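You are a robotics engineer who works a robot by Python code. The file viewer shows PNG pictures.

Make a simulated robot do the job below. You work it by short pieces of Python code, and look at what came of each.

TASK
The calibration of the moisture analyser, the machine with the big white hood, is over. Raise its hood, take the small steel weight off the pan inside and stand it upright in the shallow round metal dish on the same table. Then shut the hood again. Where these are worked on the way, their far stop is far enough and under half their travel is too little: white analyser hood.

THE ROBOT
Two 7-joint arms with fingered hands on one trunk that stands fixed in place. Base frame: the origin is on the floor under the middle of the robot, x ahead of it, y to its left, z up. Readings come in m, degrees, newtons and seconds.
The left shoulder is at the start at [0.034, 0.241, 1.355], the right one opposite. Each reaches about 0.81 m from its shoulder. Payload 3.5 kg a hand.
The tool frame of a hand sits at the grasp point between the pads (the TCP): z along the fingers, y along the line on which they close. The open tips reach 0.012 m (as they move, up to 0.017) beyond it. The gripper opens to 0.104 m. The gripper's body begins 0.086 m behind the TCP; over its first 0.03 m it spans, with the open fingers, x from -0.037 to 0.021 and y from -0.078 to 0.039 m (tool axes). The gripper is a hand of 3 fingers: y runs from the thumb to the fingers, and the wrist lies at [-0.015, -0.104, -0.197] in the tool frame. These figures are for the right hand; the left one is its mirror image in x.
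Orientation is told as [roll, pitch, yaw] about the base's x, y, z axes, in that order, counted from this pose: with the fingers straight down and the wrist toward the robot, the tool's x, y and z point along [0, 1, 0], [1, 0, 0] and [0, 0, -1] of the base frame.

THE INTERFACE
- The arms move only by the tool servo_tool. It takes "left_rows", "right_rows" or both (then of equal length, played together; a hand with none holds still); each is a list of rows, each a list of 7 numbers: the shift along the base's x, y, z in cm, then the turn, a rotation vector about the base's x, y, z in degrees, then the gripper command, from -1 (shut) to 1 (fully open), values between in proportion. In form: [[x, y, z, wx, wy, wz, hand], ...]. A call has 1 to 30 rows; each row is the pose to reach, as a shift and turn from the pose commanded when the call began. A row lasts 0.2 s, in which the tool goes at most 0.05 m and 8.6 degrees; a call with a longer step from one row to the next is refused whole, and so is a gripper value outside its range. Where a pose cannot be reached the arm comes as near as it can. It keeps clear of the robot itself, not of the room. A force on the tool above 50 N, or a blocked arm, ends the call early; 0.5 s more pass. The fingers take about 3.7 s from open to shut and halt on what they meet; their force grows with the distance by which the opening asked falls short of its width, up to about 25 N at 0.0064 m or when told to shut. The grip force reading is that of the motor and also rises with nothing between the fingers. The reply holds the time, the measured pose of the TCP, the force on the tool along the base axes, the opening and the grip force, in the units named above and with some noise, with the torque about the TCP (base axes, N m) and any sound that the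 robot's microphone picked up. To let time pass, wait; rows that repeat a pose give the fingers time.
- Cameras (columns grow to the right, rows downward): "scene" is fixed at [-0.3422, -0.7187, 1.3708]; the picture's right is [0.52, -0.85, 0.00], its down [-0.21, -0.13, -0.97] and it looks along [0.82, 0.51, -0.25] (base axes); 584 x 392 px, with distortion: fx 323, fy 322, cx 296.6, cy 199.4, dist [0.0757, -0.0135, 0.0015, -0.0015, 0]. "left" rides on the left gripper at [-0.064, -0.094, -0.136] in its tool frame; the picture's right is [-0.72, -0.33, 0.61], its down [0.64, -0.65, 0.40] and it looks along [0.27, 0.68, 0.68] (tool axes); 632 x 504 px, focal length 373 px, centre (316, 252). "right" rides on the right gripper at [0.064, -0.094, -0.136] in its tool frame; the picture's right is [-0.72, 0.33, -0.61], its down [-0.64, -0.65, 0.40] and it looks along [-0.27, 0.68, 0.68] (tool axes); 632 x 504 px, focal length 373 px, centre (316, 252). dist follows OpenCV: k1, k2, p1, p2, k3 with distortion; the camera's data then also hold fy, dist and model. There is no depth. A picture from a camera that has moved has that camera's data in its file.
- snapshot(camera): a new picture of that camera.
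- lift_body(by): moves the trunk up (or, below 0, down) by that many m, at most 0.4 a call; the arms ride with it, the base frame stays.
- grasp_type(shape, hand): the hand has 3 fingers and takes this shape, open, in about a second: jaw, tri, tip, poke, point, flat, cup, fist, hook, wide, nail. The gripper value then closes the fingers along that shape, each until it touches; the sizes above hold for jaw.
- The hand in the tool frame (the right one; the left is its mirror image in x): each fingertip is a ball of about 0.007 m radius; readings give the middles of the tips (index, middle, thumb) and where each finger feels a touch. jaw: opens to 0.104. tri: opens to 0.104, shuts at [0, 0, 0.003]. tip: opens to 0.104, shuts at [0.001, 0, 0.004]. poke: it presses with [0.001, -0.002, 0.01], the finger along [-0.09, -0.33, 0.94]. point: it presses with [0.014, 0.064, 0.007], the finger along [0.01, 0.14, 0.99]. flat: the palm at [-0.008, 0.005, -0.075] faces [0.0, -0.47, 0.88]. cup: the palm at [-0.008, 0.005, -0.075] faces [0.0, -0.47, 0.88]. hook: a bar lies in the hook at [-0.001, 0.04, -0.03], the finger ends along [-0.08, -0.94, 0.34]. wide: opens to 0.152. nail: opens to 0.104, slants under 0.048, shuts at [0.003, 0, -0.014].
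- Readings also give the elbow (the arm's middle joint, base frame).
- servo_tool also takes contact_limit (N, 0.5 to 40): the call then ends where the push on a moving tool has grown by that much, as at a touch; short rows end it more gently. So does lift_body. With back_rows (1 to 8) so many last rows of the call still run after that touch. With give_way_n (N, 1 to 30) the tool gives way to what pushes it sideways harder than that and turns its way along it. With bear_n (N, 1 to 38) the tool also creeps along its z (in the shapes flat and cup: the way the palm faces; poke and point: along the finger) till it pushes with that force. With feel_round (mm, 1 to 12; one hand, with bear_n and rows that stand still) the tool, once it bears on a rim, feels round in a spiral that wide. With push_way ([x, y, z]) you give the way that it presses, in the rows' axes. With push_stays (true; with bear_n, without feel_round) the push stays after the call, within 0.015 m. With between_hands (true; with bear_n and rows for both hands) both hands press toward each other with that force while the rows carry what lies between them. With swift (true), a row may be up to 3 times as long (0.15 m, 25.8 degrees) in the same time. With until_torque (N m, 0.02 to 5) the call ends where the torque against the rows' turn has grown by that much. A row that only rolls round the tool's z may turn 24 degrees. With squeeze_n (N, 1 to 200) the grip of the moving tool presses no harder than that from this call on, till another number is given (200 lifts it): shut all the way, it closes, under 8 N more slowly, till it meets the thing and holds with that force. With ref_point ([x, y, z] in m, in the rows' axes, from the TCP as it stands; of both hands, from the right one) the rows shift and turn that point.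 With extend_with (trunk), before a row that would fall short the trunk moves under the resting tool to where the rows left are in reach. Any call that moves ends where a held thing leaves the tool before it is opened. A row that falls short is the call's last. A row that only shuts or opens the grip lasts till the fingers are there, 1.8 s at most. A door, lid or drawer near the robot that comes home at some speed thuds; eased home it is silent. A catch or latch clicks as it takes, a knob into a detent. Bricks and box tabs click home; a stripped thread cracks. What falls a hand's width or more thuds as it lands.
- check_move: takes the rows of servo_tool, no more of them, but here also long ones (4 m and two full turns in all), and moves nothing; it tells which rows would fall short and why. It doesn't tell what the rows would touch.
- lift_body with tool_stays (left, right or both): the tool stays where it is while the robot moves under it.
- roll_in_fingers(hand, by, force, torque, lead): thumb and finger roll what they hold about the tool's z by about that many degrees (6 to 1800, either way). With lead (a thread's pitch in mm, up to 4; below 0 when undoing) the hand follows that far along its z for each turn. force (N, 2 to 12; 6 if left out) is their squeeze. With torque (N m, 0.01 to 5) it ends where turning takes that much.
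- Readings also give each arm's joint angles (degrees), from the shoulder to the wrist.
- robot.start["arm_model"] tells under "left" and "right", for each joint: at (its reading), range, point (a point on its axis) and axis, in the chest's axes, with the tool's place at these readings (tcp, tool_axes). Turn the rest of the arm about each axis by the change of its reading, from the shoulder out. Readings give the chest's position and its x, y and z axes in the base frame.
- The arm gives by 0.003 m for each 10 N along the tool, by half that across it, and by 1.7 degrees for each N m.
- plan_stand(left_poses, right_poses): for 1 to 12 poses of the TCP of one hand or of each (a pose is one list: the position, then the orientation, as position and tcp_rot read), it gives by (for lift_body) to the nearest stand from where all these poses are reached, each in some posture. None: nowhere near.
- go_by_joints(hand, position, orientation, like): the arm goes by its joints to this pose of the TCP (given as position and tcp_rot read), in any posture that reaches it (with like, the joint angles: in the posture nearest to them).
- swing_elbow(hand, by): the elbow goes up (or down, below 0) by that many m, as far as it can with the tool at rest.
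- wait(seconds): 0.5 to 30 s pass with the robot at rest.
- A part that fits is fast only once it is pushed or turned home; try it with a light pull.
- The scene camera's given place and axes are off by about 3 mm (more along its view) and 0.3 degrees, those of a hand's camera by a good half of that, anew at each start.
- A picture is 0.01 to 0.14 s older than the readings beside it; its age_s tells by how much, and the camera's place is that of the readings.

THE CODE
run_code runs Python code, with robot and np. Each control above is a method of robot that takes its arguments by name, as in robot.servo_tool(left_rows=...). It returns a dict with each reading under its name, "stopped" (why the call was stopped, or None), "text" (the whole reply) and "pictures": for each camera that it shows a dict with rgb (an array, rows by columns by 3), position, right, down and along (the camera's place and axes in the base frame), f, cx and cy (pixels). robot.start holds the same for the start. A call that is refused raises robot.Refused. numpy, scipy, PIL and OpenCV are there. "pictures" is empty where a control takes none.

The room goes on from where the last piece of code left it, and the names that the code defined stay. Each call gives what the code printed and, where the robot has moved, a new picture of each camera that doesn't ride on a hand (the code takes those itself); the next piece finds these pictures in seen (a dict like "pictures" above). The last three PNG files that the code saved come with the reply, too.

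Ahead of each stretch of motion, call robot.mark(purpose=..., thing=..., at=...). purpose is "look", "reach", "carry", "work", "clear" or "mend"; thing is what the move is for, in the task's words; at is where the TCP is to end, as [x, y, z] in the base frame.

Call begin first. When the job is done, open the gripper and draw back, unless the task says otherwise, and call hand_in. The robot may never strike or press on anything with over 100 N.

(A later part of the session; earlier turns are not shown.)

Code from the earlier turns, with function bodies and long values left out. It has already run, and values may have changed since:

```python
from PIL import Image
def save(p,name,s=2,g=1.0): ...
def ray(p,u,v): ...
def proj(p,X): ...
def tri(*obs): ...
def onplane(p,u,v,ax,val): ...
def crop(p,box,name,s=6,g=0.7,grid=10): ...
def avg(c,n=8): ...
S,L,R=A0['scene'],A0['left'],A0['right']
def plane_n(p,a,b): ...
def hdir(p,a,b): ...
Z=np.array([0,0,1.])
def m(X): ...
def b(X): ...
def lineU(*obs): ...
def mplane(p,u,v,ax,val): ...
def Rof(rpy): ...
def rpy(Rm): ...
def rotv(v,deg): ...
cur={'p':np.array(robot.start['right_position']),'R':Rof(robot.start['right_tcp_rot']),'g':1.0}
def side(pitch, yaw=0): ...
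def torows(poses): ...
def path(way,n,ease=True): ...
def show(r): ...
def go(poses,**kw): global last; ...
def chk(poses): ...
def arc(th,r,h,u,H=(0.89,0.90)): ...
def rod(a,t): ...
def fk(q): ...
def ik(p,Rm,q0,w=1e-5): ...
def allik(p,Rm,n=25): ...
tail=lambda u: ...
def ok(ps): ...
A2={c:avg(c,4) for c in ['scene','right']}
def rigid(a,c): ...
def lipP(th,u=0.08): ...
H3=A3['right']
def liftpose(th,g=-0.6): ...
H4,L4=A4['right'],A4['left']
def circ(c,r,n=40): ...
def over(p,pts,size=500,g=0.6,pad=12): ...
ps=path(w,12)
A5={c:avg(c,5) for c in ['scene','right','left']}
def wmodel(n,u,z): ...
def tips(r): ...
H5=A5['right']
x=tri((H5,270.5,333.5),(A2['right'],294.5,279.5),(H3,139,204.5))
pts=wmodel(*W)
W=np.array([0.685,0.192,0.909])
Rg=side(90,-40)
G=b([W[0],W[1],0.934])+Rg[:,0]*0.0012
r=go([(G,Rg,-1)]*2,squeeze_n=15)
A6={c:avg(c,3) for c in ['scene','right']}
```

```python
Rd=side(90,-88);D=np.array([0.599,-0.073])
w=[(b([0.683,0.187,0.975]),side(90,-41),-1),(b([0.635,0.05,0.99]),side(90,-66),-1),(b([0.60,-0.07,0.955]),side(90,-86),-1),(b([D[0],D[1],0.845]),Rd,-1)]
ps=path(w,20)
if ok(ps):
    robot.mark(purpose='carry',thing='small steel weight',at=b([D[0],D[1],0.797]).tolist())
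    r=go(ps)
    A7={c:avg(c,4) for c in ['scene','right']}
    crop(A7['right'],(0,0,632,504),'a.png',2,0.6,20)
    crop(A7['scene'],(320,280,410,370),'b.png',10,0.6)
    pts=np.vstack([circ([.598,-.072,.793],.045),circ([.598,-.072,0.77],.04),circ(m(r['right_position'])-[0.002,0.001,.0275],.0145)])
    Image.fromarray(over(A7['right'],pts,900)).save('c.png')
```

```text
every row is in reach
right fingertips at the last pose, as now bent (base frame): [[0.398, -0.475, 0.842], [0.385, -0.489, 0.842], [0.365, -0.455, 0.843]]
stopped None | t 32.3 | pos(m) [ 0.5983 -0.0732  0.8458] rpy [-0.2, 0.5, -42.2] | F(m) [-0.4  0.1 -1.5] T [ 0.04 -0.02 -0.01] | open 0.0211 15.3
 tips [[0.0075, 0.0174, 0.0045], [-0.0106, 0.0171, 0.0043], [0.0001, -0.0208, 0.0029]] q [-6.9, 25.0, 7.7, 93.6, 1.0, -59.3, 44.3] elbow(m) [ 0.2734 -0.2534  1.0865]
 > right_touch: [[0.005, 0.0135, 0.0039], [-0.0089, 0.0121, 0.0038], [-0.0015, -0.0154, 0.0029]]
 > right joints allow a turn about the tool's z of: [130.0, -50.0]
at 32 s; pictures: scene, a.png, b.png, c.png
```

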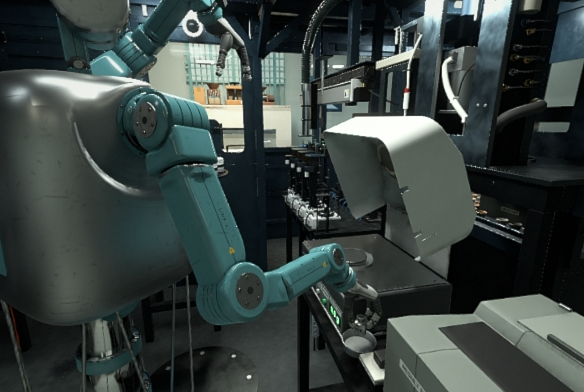

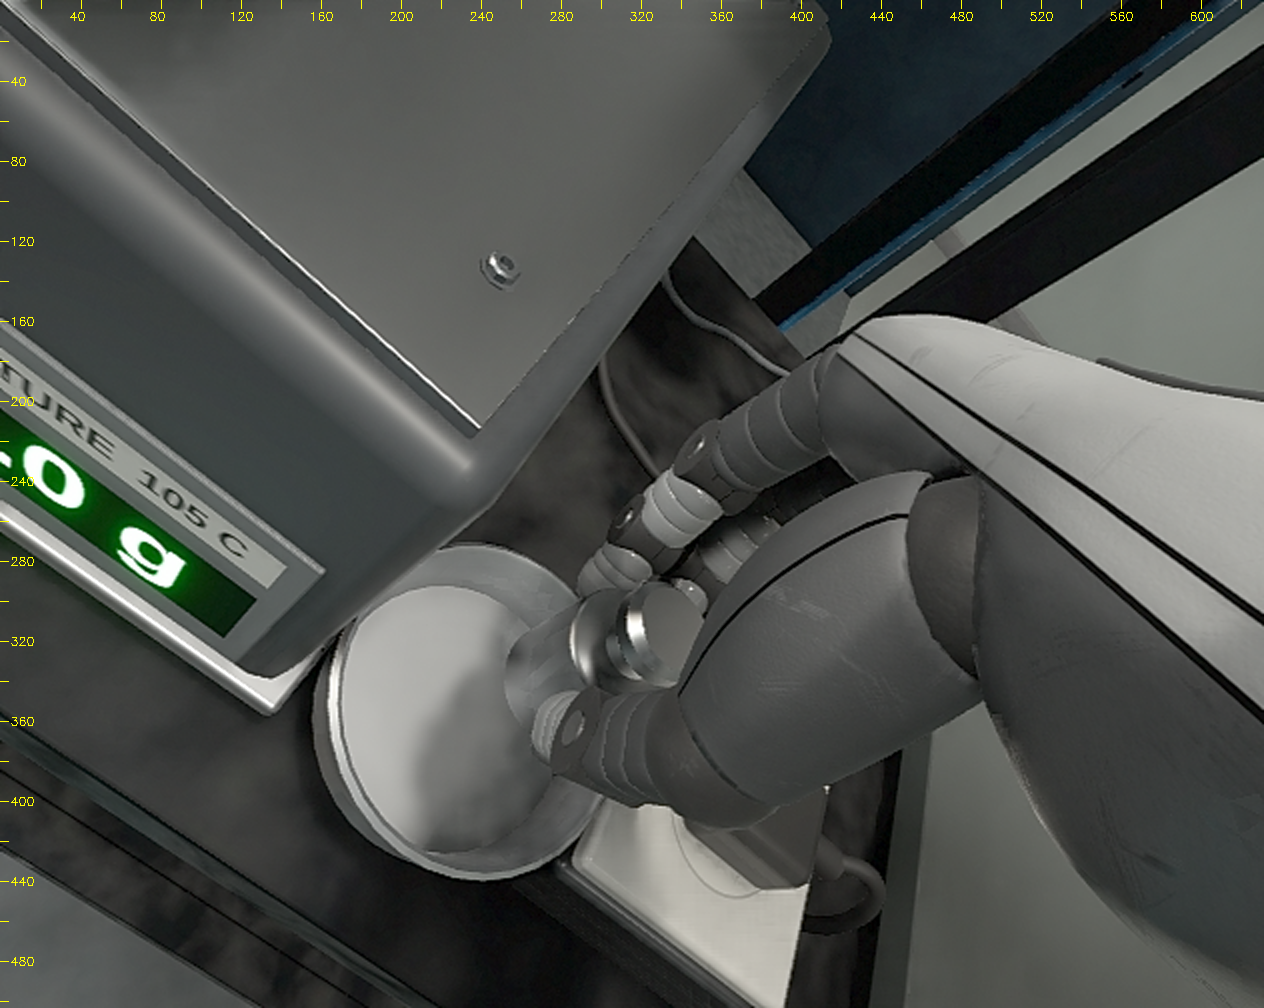

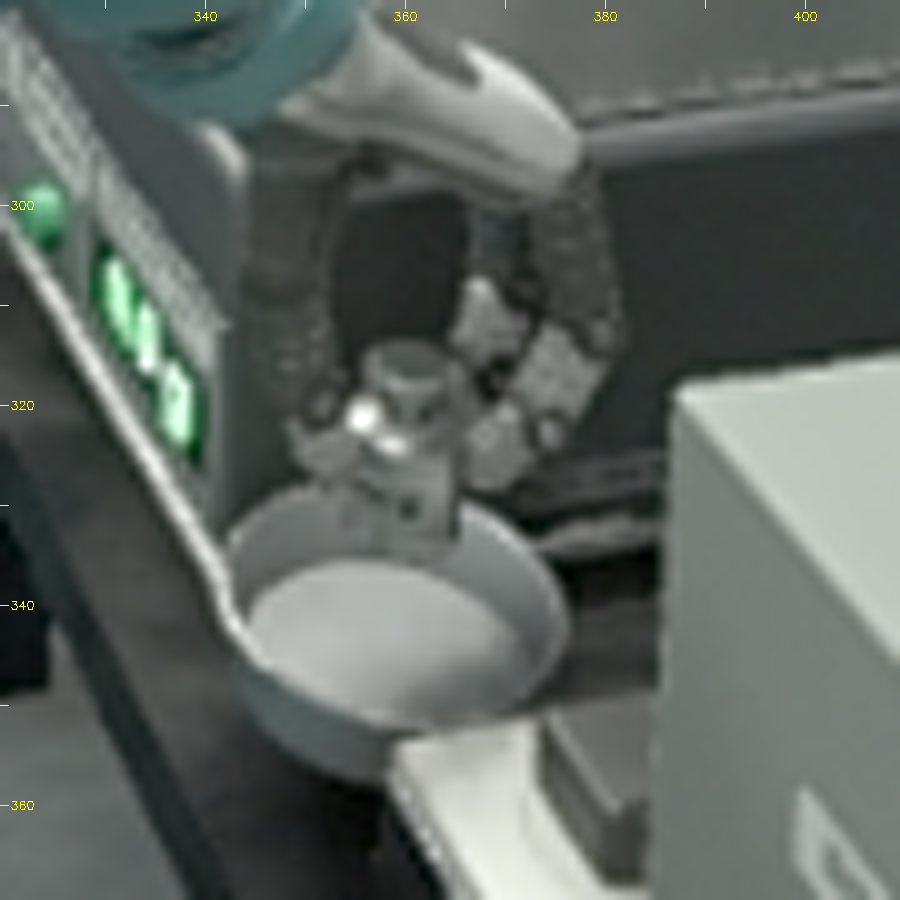

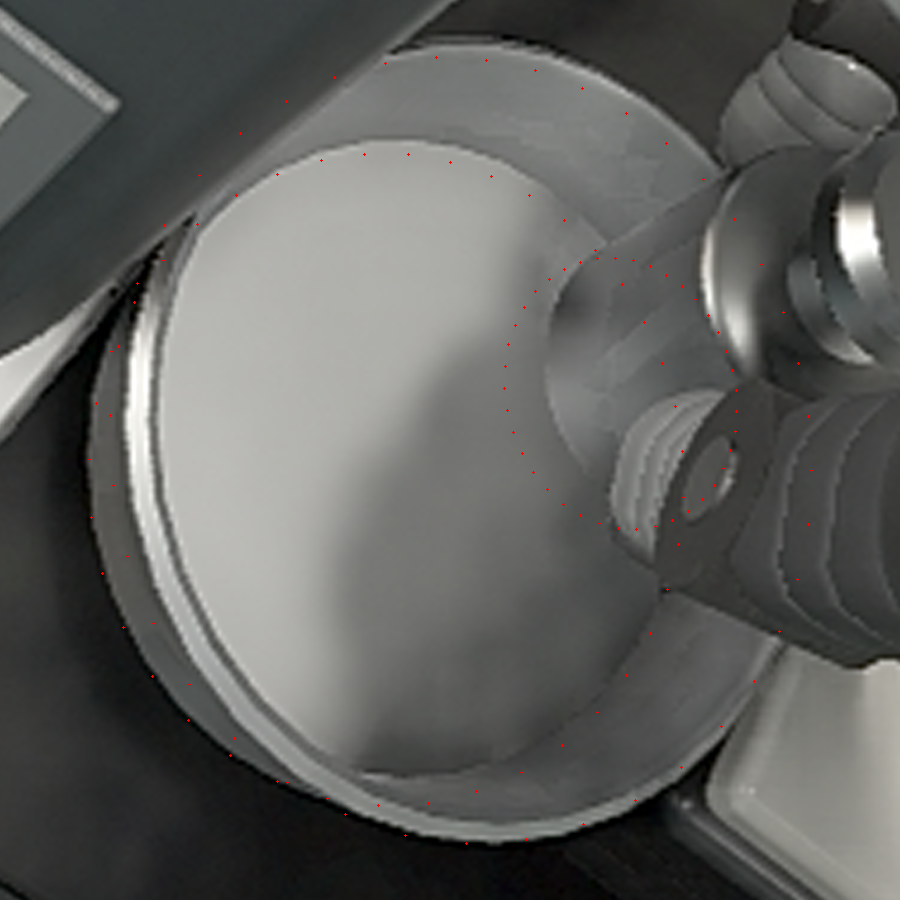

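```python
D=np.array([0.600,-0.072])
r=go([(b([D[0],D[1],z]),Rd,-1) for z in [0.83,0.815,0.805,0.802,0.7995,0.797,0.795,0.793,0.791,0.789]],contact_limit=3)
A8={c:avg(c,4) for c in ['scene','right']}
crop(A8['right'],(0,0,632,504),'a.png',2,0.6,20)
crop(A8['scene'],(320,280,410,370),'b.png',10,0.6)
```

```text
stopped stopped in row 7 (right hand): the force on the tool changed by as much as was asked; the commanded pose now lies on the row's line, as far along as the tool got | t 35.3 | pos(m) [ 0.6007 -0.0717  0.8   ] rpy [-0.2, 0.5, -42.2] | F(m) [ 0.6 -0.1 -1.1] T [0.01 0.01 0.  ] | open 0.0211 15.5
 tips [[0.0075, 0.0174, 0.0045], [-0.0106, 0.0171, 0.0043], [0.0017, -0.0203, 0.0032]] q [-4.0, 22.6, 6.0, 82.4, -2.2, -50.5, 45.1] elbow(m) [ 0.272  -0.2323  1.0766]
 > right_touch: [[0.0049, 0.0126, 0.0042], [-0.009, 0.0124, 0.0037], [0.0004, -0.0142, 0.0028]]
 > right joints allow a turn about the tool's z of: [100.0, -40.0]
 > stopped in row 7 (right hand): the force on the tool changed by as much as was asked; the commanded pose now lies on the row's line, as far along as the tool got
at 35 s; pictures: scene, a.png, b.png
```

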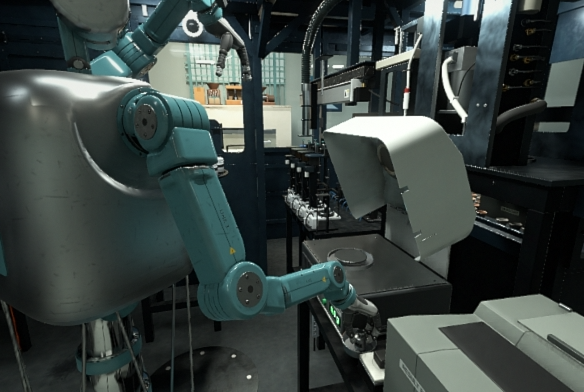

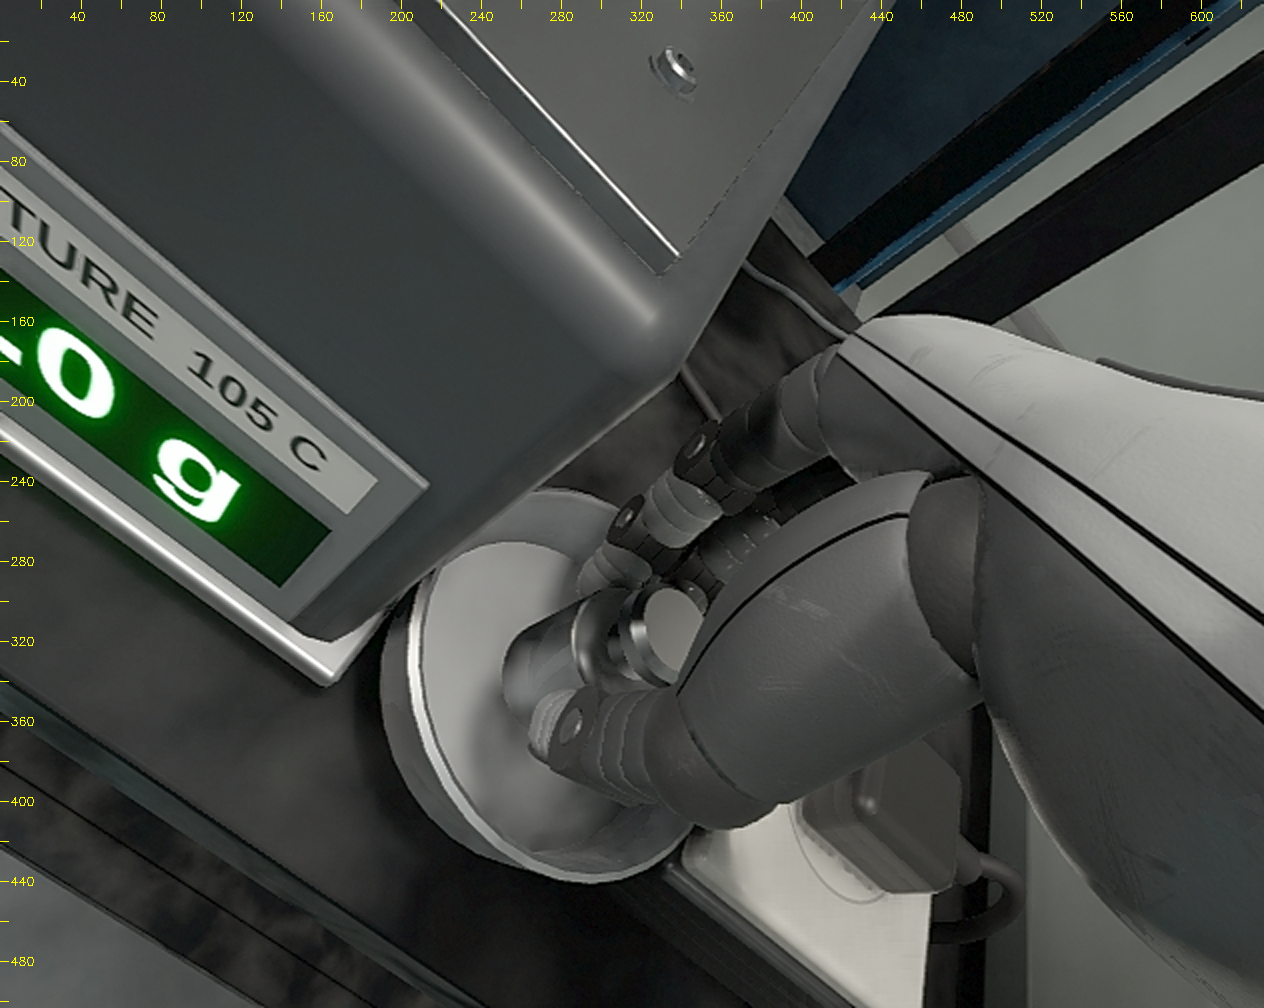

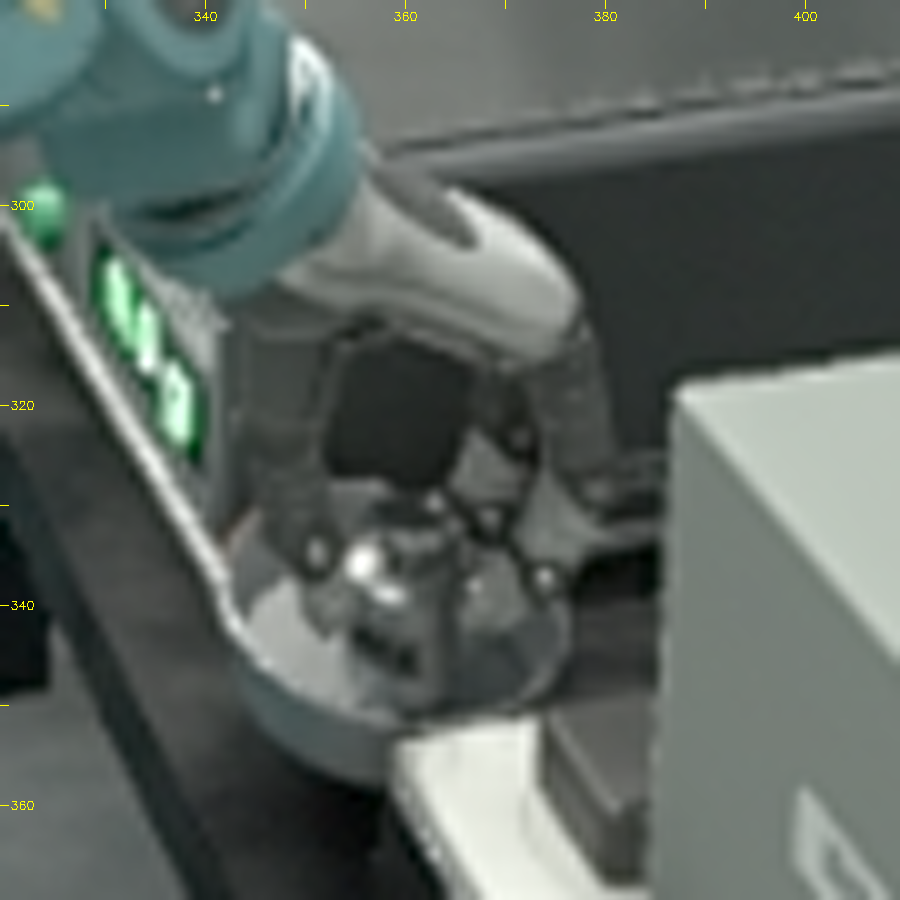

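```python
robot.mark(purpose='clear',thing='small steel weight',at=b([D[0],D[1],0.87]).tolist())
p0=cur['p'].copy();Rc=cur['R'].copy()
go([(p0-Z*0.0005,Rc,-0.2)]*5+[(p0+Z*dz,Rc,-0.2) for dz in [0.008,0.025,0.047,0.07]])
A9={c:avg(c,4) for c in ['scene','right']}
crop(A9['right'],(100,220,400,490),'a.png',4,0.6,20)
crop(A9['scene'],(320,280,410,370),'b.png',10,0.6)
HG=[0.916,1.034]
def closepose(th,g=-0.6,u=0.08):
    Rm=side(25+40*min(th,67.3)/67.3);return (arc(th,HG[0]-0.575,1.049-HG[1],u,HG)-Rm@[0.006,0,0.004],Rm,g)
w=[(b([0.592,-0.068,0.95]),side(90,-82),-0.6),(b([0.565,0.0,1.2]),side(75,-35),-0.6),(b([0.61,0.06,1.375]),side(65,-8),-0.6),(b([0.75,0.08,1.42]),side(65),-0.6),closepose(72)]
ps=path(w,24)
for p_,Rm,g in ps[10:]: print(m(p_))
chk(ps+[closepose(t) for t in [60,48,36,24,12,-1]])
```

```text
stopped None | t 38.6 | pos(m) [ 0.6013 -0.0708  0.8703] rpy [-0.2, 0.3, -42.3] | F(m) [-0.6  0.1  0.2] T [0.   0.01 0.01] | open 0.0408 0.0
 tips [[0.0065, 0.0285, 0.0034], [-0.0114, 0.0288, 0.0035], [-0.0005, -0.0289, 0.0031]] q [-6.8, 25.5, 9.1, 98.0, 2.2, -63.8, 42.9] elbow(m) [ 0.2744 -0.2546  1.0844]
 > right joints allow a turn about the tool's z of: [140.0, -140.0]
[0.5651 0.0018 1.2059]
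[0.5679 0.0134 1.2425]
[0.5745 0.0265 1.2817]
[0.5841 0.0394 1.3194]
[0.596  0.051  1.3517]
[0.6096 0.0598 1.3745]
[0.6324 0.0667 1.3906]
[0.6684 0.0731 1.405 ]
[0.7093 0.0779 1.4155]
[0.7471 0.08   1.42  ]
[0.7789 0.08   1.4119]
[0.8034 0.08   1.3943]
[0.8198 0.08   1.3785]
[0.8286 0.08   1.3691]
right hand would fall short: row 22, 23, 24 (row 22: the arm is stretched; short by 0.031 m and 0.0 degrees; another posture of the arm reaches the last pose; with extend_with the robot looks for a place from which the rows are in reach)
right fingertips at the last pose, as now bent (base frame): [[0.488, -0.322, 1.044], [0.493, -0.327, 1.059], [0.45, -0.364, 1.049]]
at 39 s; pictures: scene, a.png, b.png
```

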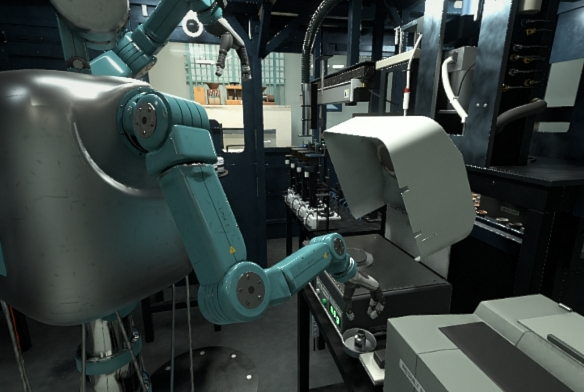

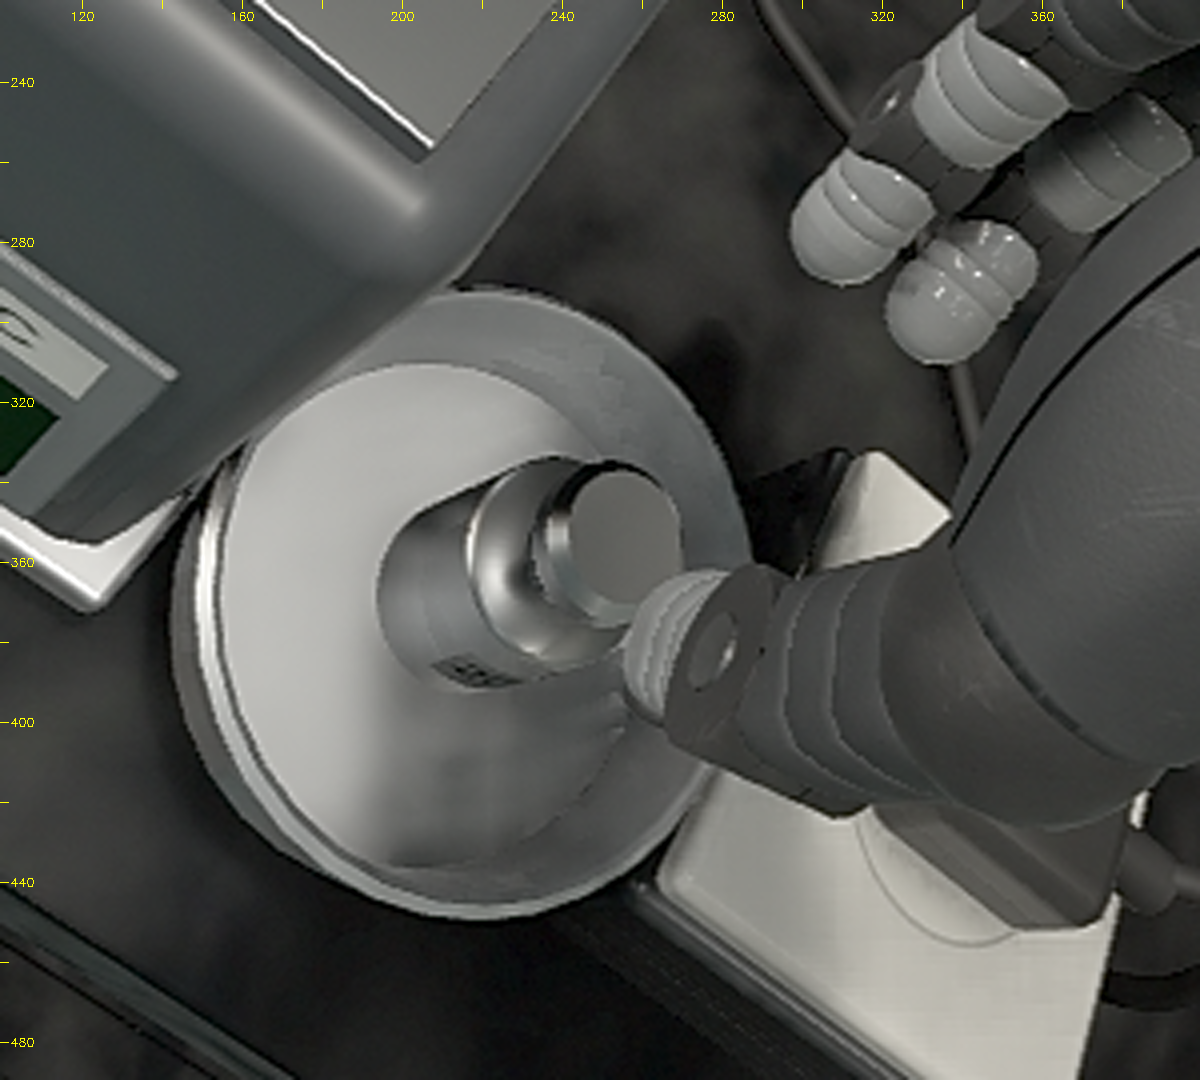

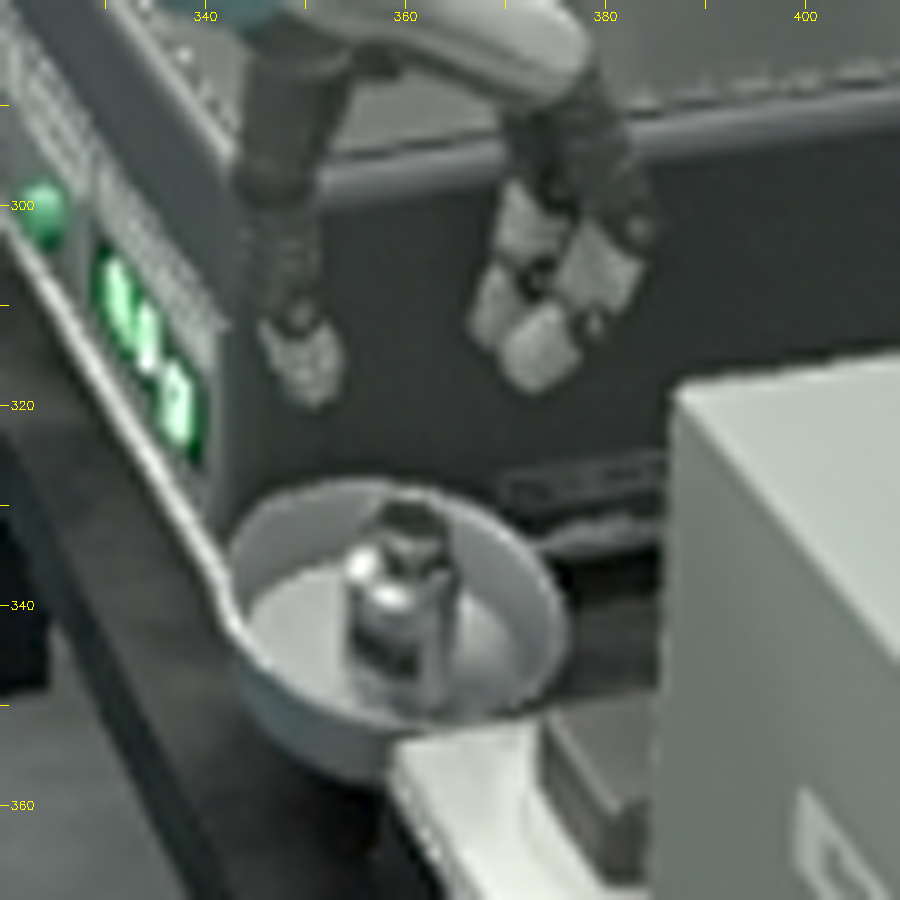

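```python
def closepose(th,g=-0.6,u=0.045):
    Rm=side(22+33*max(0,min(th,67.3))/67.3);return (arc(th,HG[0]-0.572,1.048-HG[1],u,HG)-Rm@[0.006,0,0.004],Rm,g)
w=[(b([0.592,-0.068,0.95]),side(90,-82),-0.6),(b([0.565,-0.01,1.2]),side(70,-35),-0.6),(b([0.61,0.035,1.365]),side(55,-8),-0.6),(b([0.75,0.045,1.41]),side(55),-0.6),closepose(70)]
ps=path(w,24)
for p_,Rm,g in ps[12:]: print(m(p_),round(float(np.linalg.norm(p_+Rm@[-.015,-.104,-.197]-[.034,-.241,1.355])),3))
if ok(ps+[closepose(t) for t in [60,48,36,24,12,-1]]):
    robot.mark(purpose='reach',thing='white analyser hood',at=closepose(70)[0].tolist())
    go(ps)
    A10={c:avg(c,3) for c in ['scene','right']}
    crop(A10['right'],(0,0,632,504),'a.png',2,1.0,20)
    crop(A10['scene'],(330,40,490,200),'b.png',6,0.8)
```

```text
[0.5711 0.0059 1.2592] 0.298
[0.5798 0.0165 1.2972] 0.316
[0.5912 0.0262 1.3316] 0.338
[0.6046 0.0333 1.358 ] 0.359
[0.6225 0.0373 1.375 ] 0.383
[0.6542 0.0407 1.39  ] 0.419
[0.6934 0.0433 1.402 ] 0.461
[0.7325 0.0448 1.409 ] 0.501
[0.7652 0.045  1.4071] 0.53
[0.7894 0.045  1.3923] 0.546
[0.8055 0.045  1.3775] 0.555
[0.8141 0.045  1.3688] 0.56
every row is in reach
right fingertips at the last pose, as now bent (base frame): [[0.461, -0.345, 1.043], [0.466, -0.349, 1.058], [0.423, -0.387, 1.048]]
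stopped None | t 43.9 | pos(m) [0.8138 0.0435 1.3684] rpy [-34.8, -0.2, 46.1] | F(m) [-0.4  0.6 -0.8] T [ 0.01 -0.01 -0.01] | open 0.0224 0.0
 tips [[0.0056, 0.0171, 0.0042], [-0.0112, 0.0165, 0.0042], [-0.0002, -0.018, 0.0037]] q [92.7, 44.5, -27.9, 44.0, 58.0, -83.6, -71.8] elbow(m) [ 0.4954 -0.1393  1.3864]
 > right joints allow a turn about the tool's z of: [160.0, -10.0]
at 44 s; pictures: scene, a.png, b.png
```

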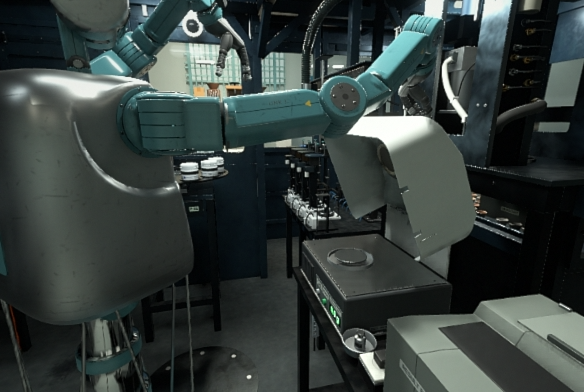

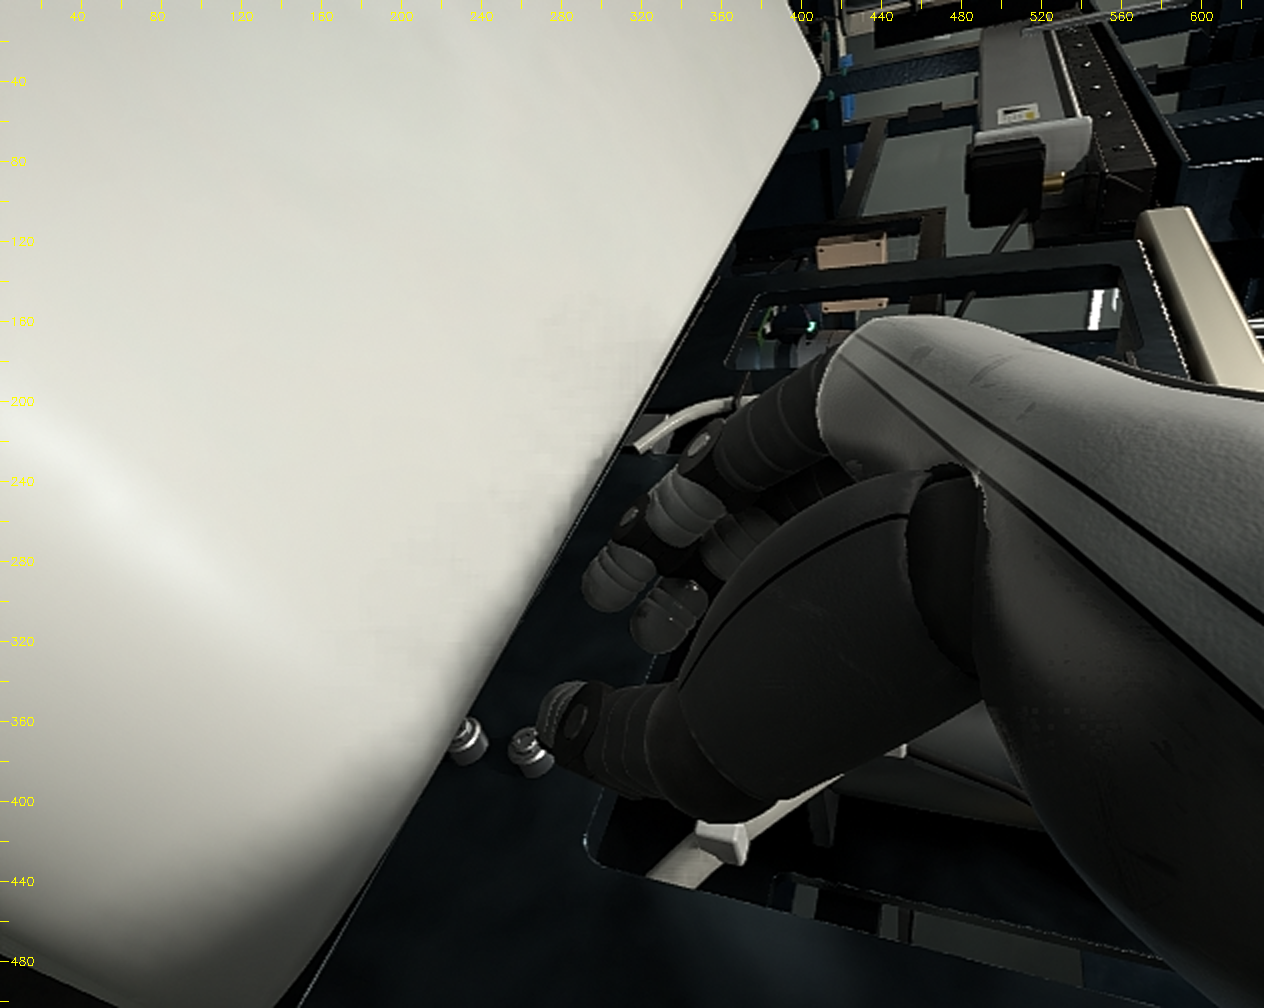

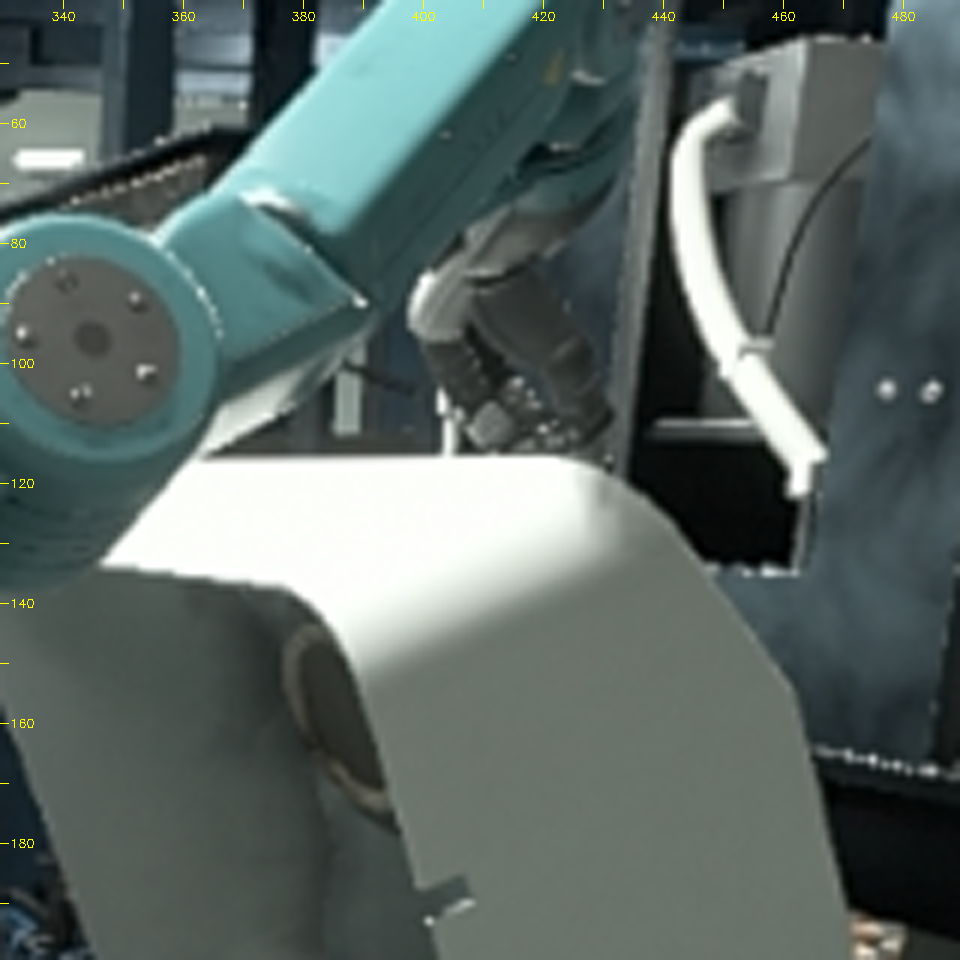

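```python
ps=[closepose(t) for t in [69,67.5,66,64]+list(np.arange(61.5,12,-2.75))+[10,8,6.8,6]]
print(len(ps))
if ok(ps):
    robot.mark(purpose='work',thing='white analyser hood',at=closepose(0)[0].tolist())
    go(ps)
    A11={c:avg(c,3) for c in ['scene','right']}
    crop(A11['right'],(0,0,632,504),'a.png',2,1.0,20)
    crop(A11['scene'],(280,170,480,392),'b.png',5,0.6)
```

```text
26
every row is in reach
right fingertips at the last pose, as now bent (base frame): [[0.456, -0.355, 1.084], [0.462, -0.36, 1.1], [0.433, -0.382, 1.09]]
stopped None | t 49.5 | pos(m) [0.574  0.0439 1.0926] rpy [-64.8, 0.0, 46.4] | F(m) [-0.2  0.8  0.3] T [ 0.03 -0.01 -0.02] | open 0.0208 0.1
 tips [[0.0056, 0.0185, 0.0041], [-0.0112, 0.0165, 0.0042], [-0.0002, -0.018, 0.0037]] q [-13.3, 49.2, -5.4, 133.4, -5.9, -49.2, -19.6] elbow(m) [ 0.332  -0.3313  1.1556]
 > right joints allow a turn about the tool's z of: [50.0, -200.0]
 > heard: thud
at 49 s; pictures: scene, a.png, b.png
```

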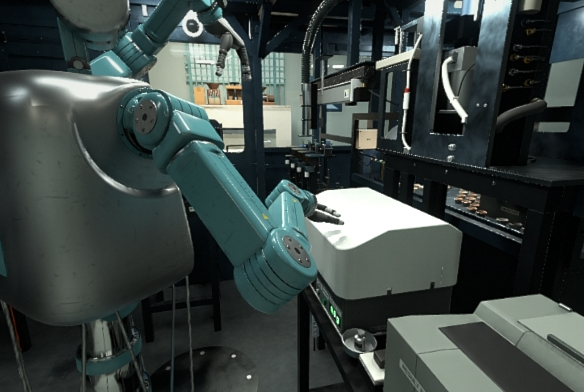

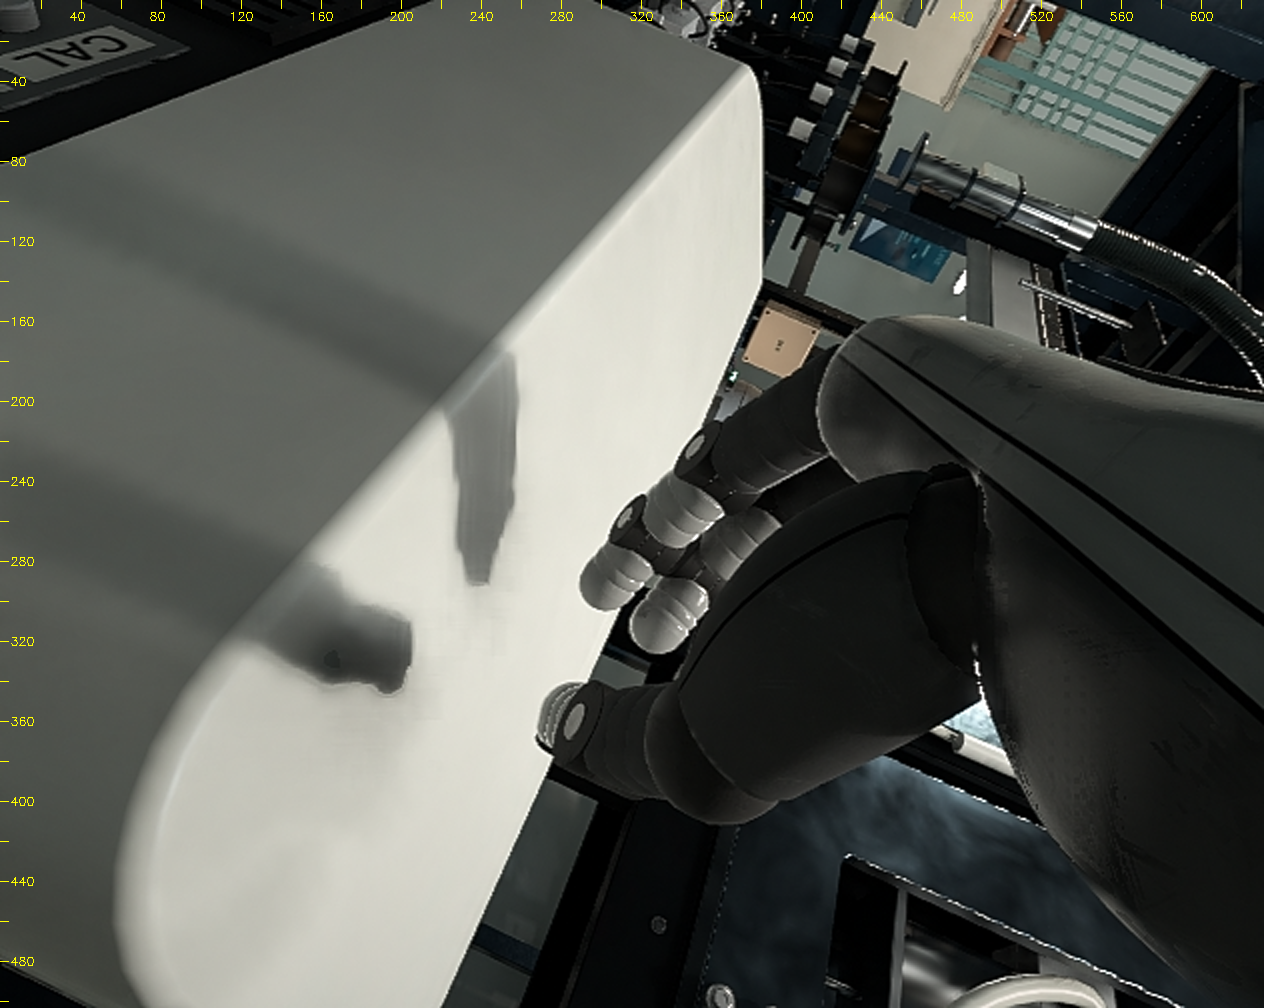

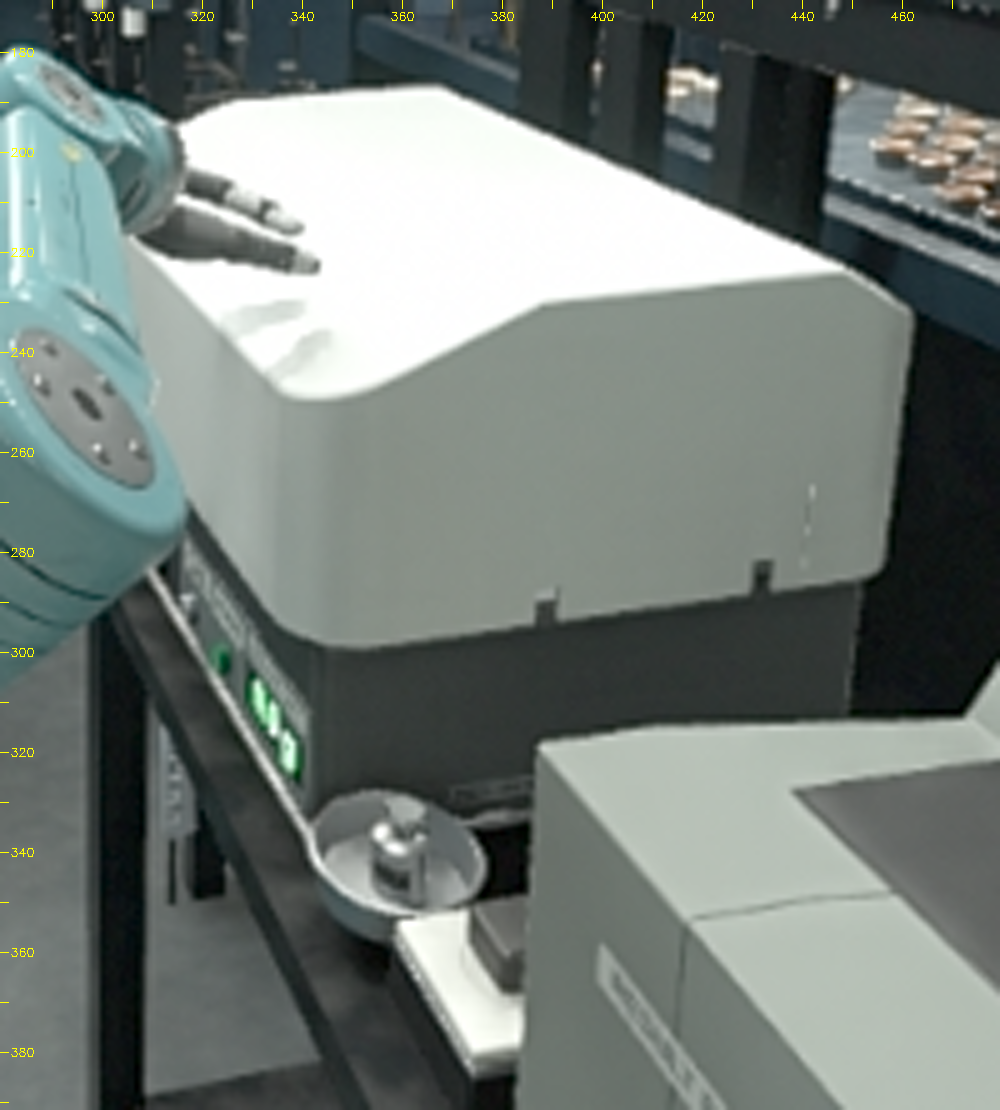

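```python
ps=path([(b([0.53,0.06,1.19]),side(58,-10),1.0)],14)
if ok(ps):
    robot.mark(purpose='clear',thing='white analyser hood',at=ps[-1][0].tolist())
    go(ps)
S2=avg('scene',6)
for col in [355,370,405]:
    print(col,S['rgb'][286:304,col,1].round(),S2['rgb'][286:304,col,1].round())
crop(S,(290,180,470,370),'a.png',5,0.6);crop(S2,(290,180,470,370),'b.png',5,0.6)
```

```text
every row is in reach
right fingertips at the last pose, as now bent (base frame): [[0.435, -0.312, 1.184], [0.443, -0.325, 1.193], [0.409, -0.337, 1.188]]
stopped None | t 52.7 | pos(m) [0.5297 0.0584 1.1908] rpy [-31.7, -0.3, 36.3] | F(m) [-0.2  0.2 -0.4] T [ 0.01 -0.   -0.01] | open 0.1036 0.0
 tips [[0.0061, 0.0584, 0.0037], [-0.0117, 0.0589, 0.0042], [-0.0004, -0.0588, 0.0025]] q [25.4, 50.8, -5.3, 138.4, 42.9, -96.0, -8.0] elbow(m) [ 0.4248 -0.2491  1.1903]
 > right joints allow a turn about the tool's z of: [20.0, -220.0]
355 [102. 101. 101. 101. 102. 102. 102. 102. 102. 102. 101. 103. 106.  51.
  22.  19.  21.  22.] [ 99.  98.  98.  99.  99.  98. 100. 101. 100. 100. 100. 100. 104.  50.
  22.  19.  21.  23.]
370 [101. 102. 100. 100. 101. 100. 101. 101. 101. 103.  97.  53.  20.  18.
  22.  21.  22.  22.] [100.  98.  98.  99.  99.  99.  99. 100.  99. 100.  96.  52.  19.  17.
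  20.  21.  22.  22.]
405 [97. 96. 96. 96. 97. 99. 34. 16. 16. 18. 17. 18. 18. 18. 19. 20. 19. 20.] [96. 96. 94. 94. 96. 96. 34. 15. 15. 17. 18. 18. 18. 19. 18. 19. 19. 18.]
at 53 s; pictures: scene, a.png, b.png
```

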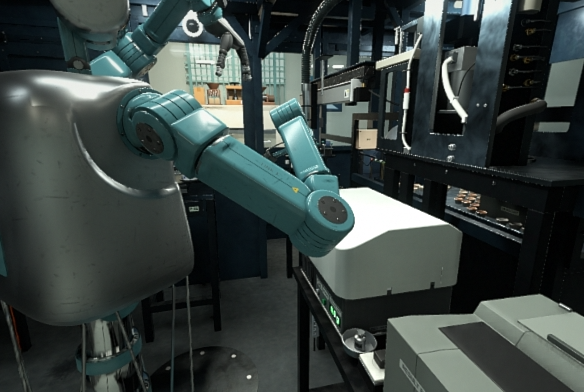

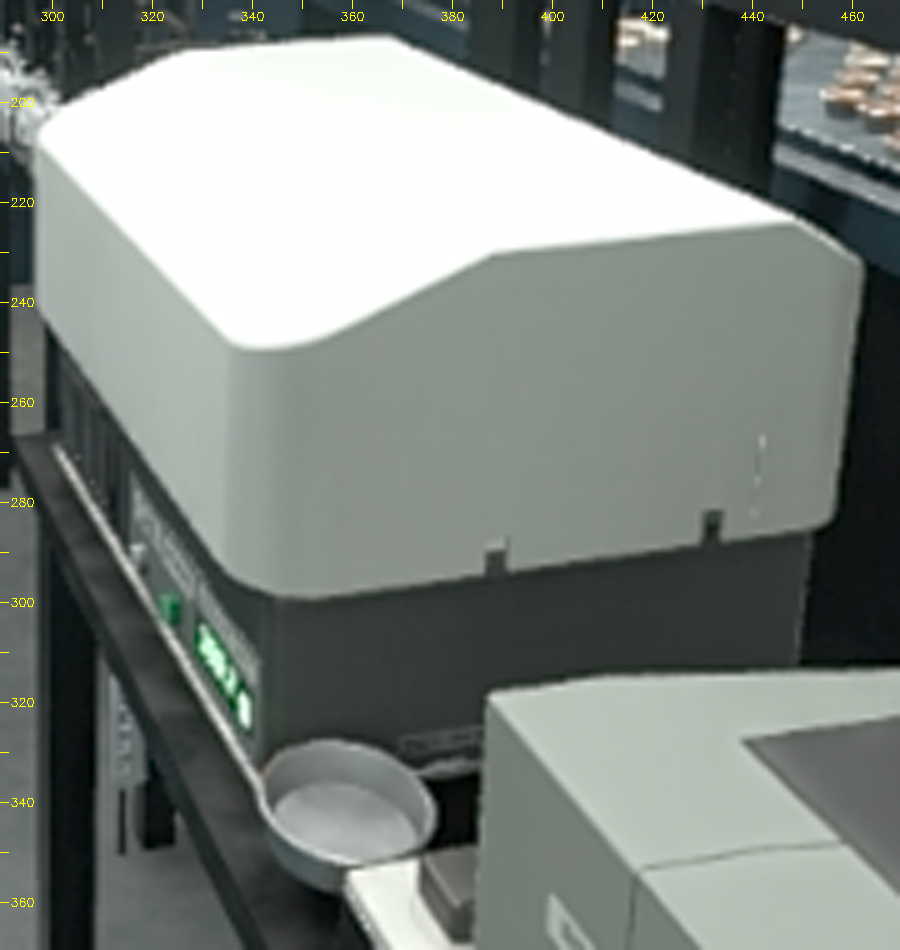

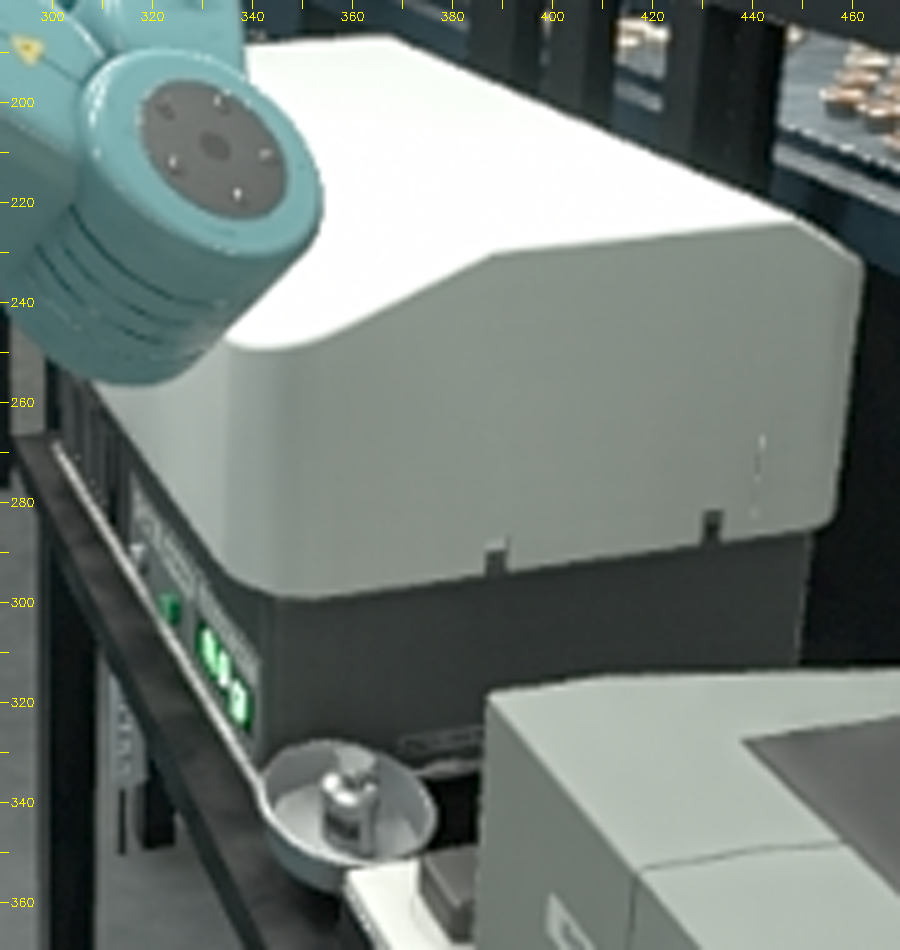

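Request:
hand_in()

```text
Handed in.
```

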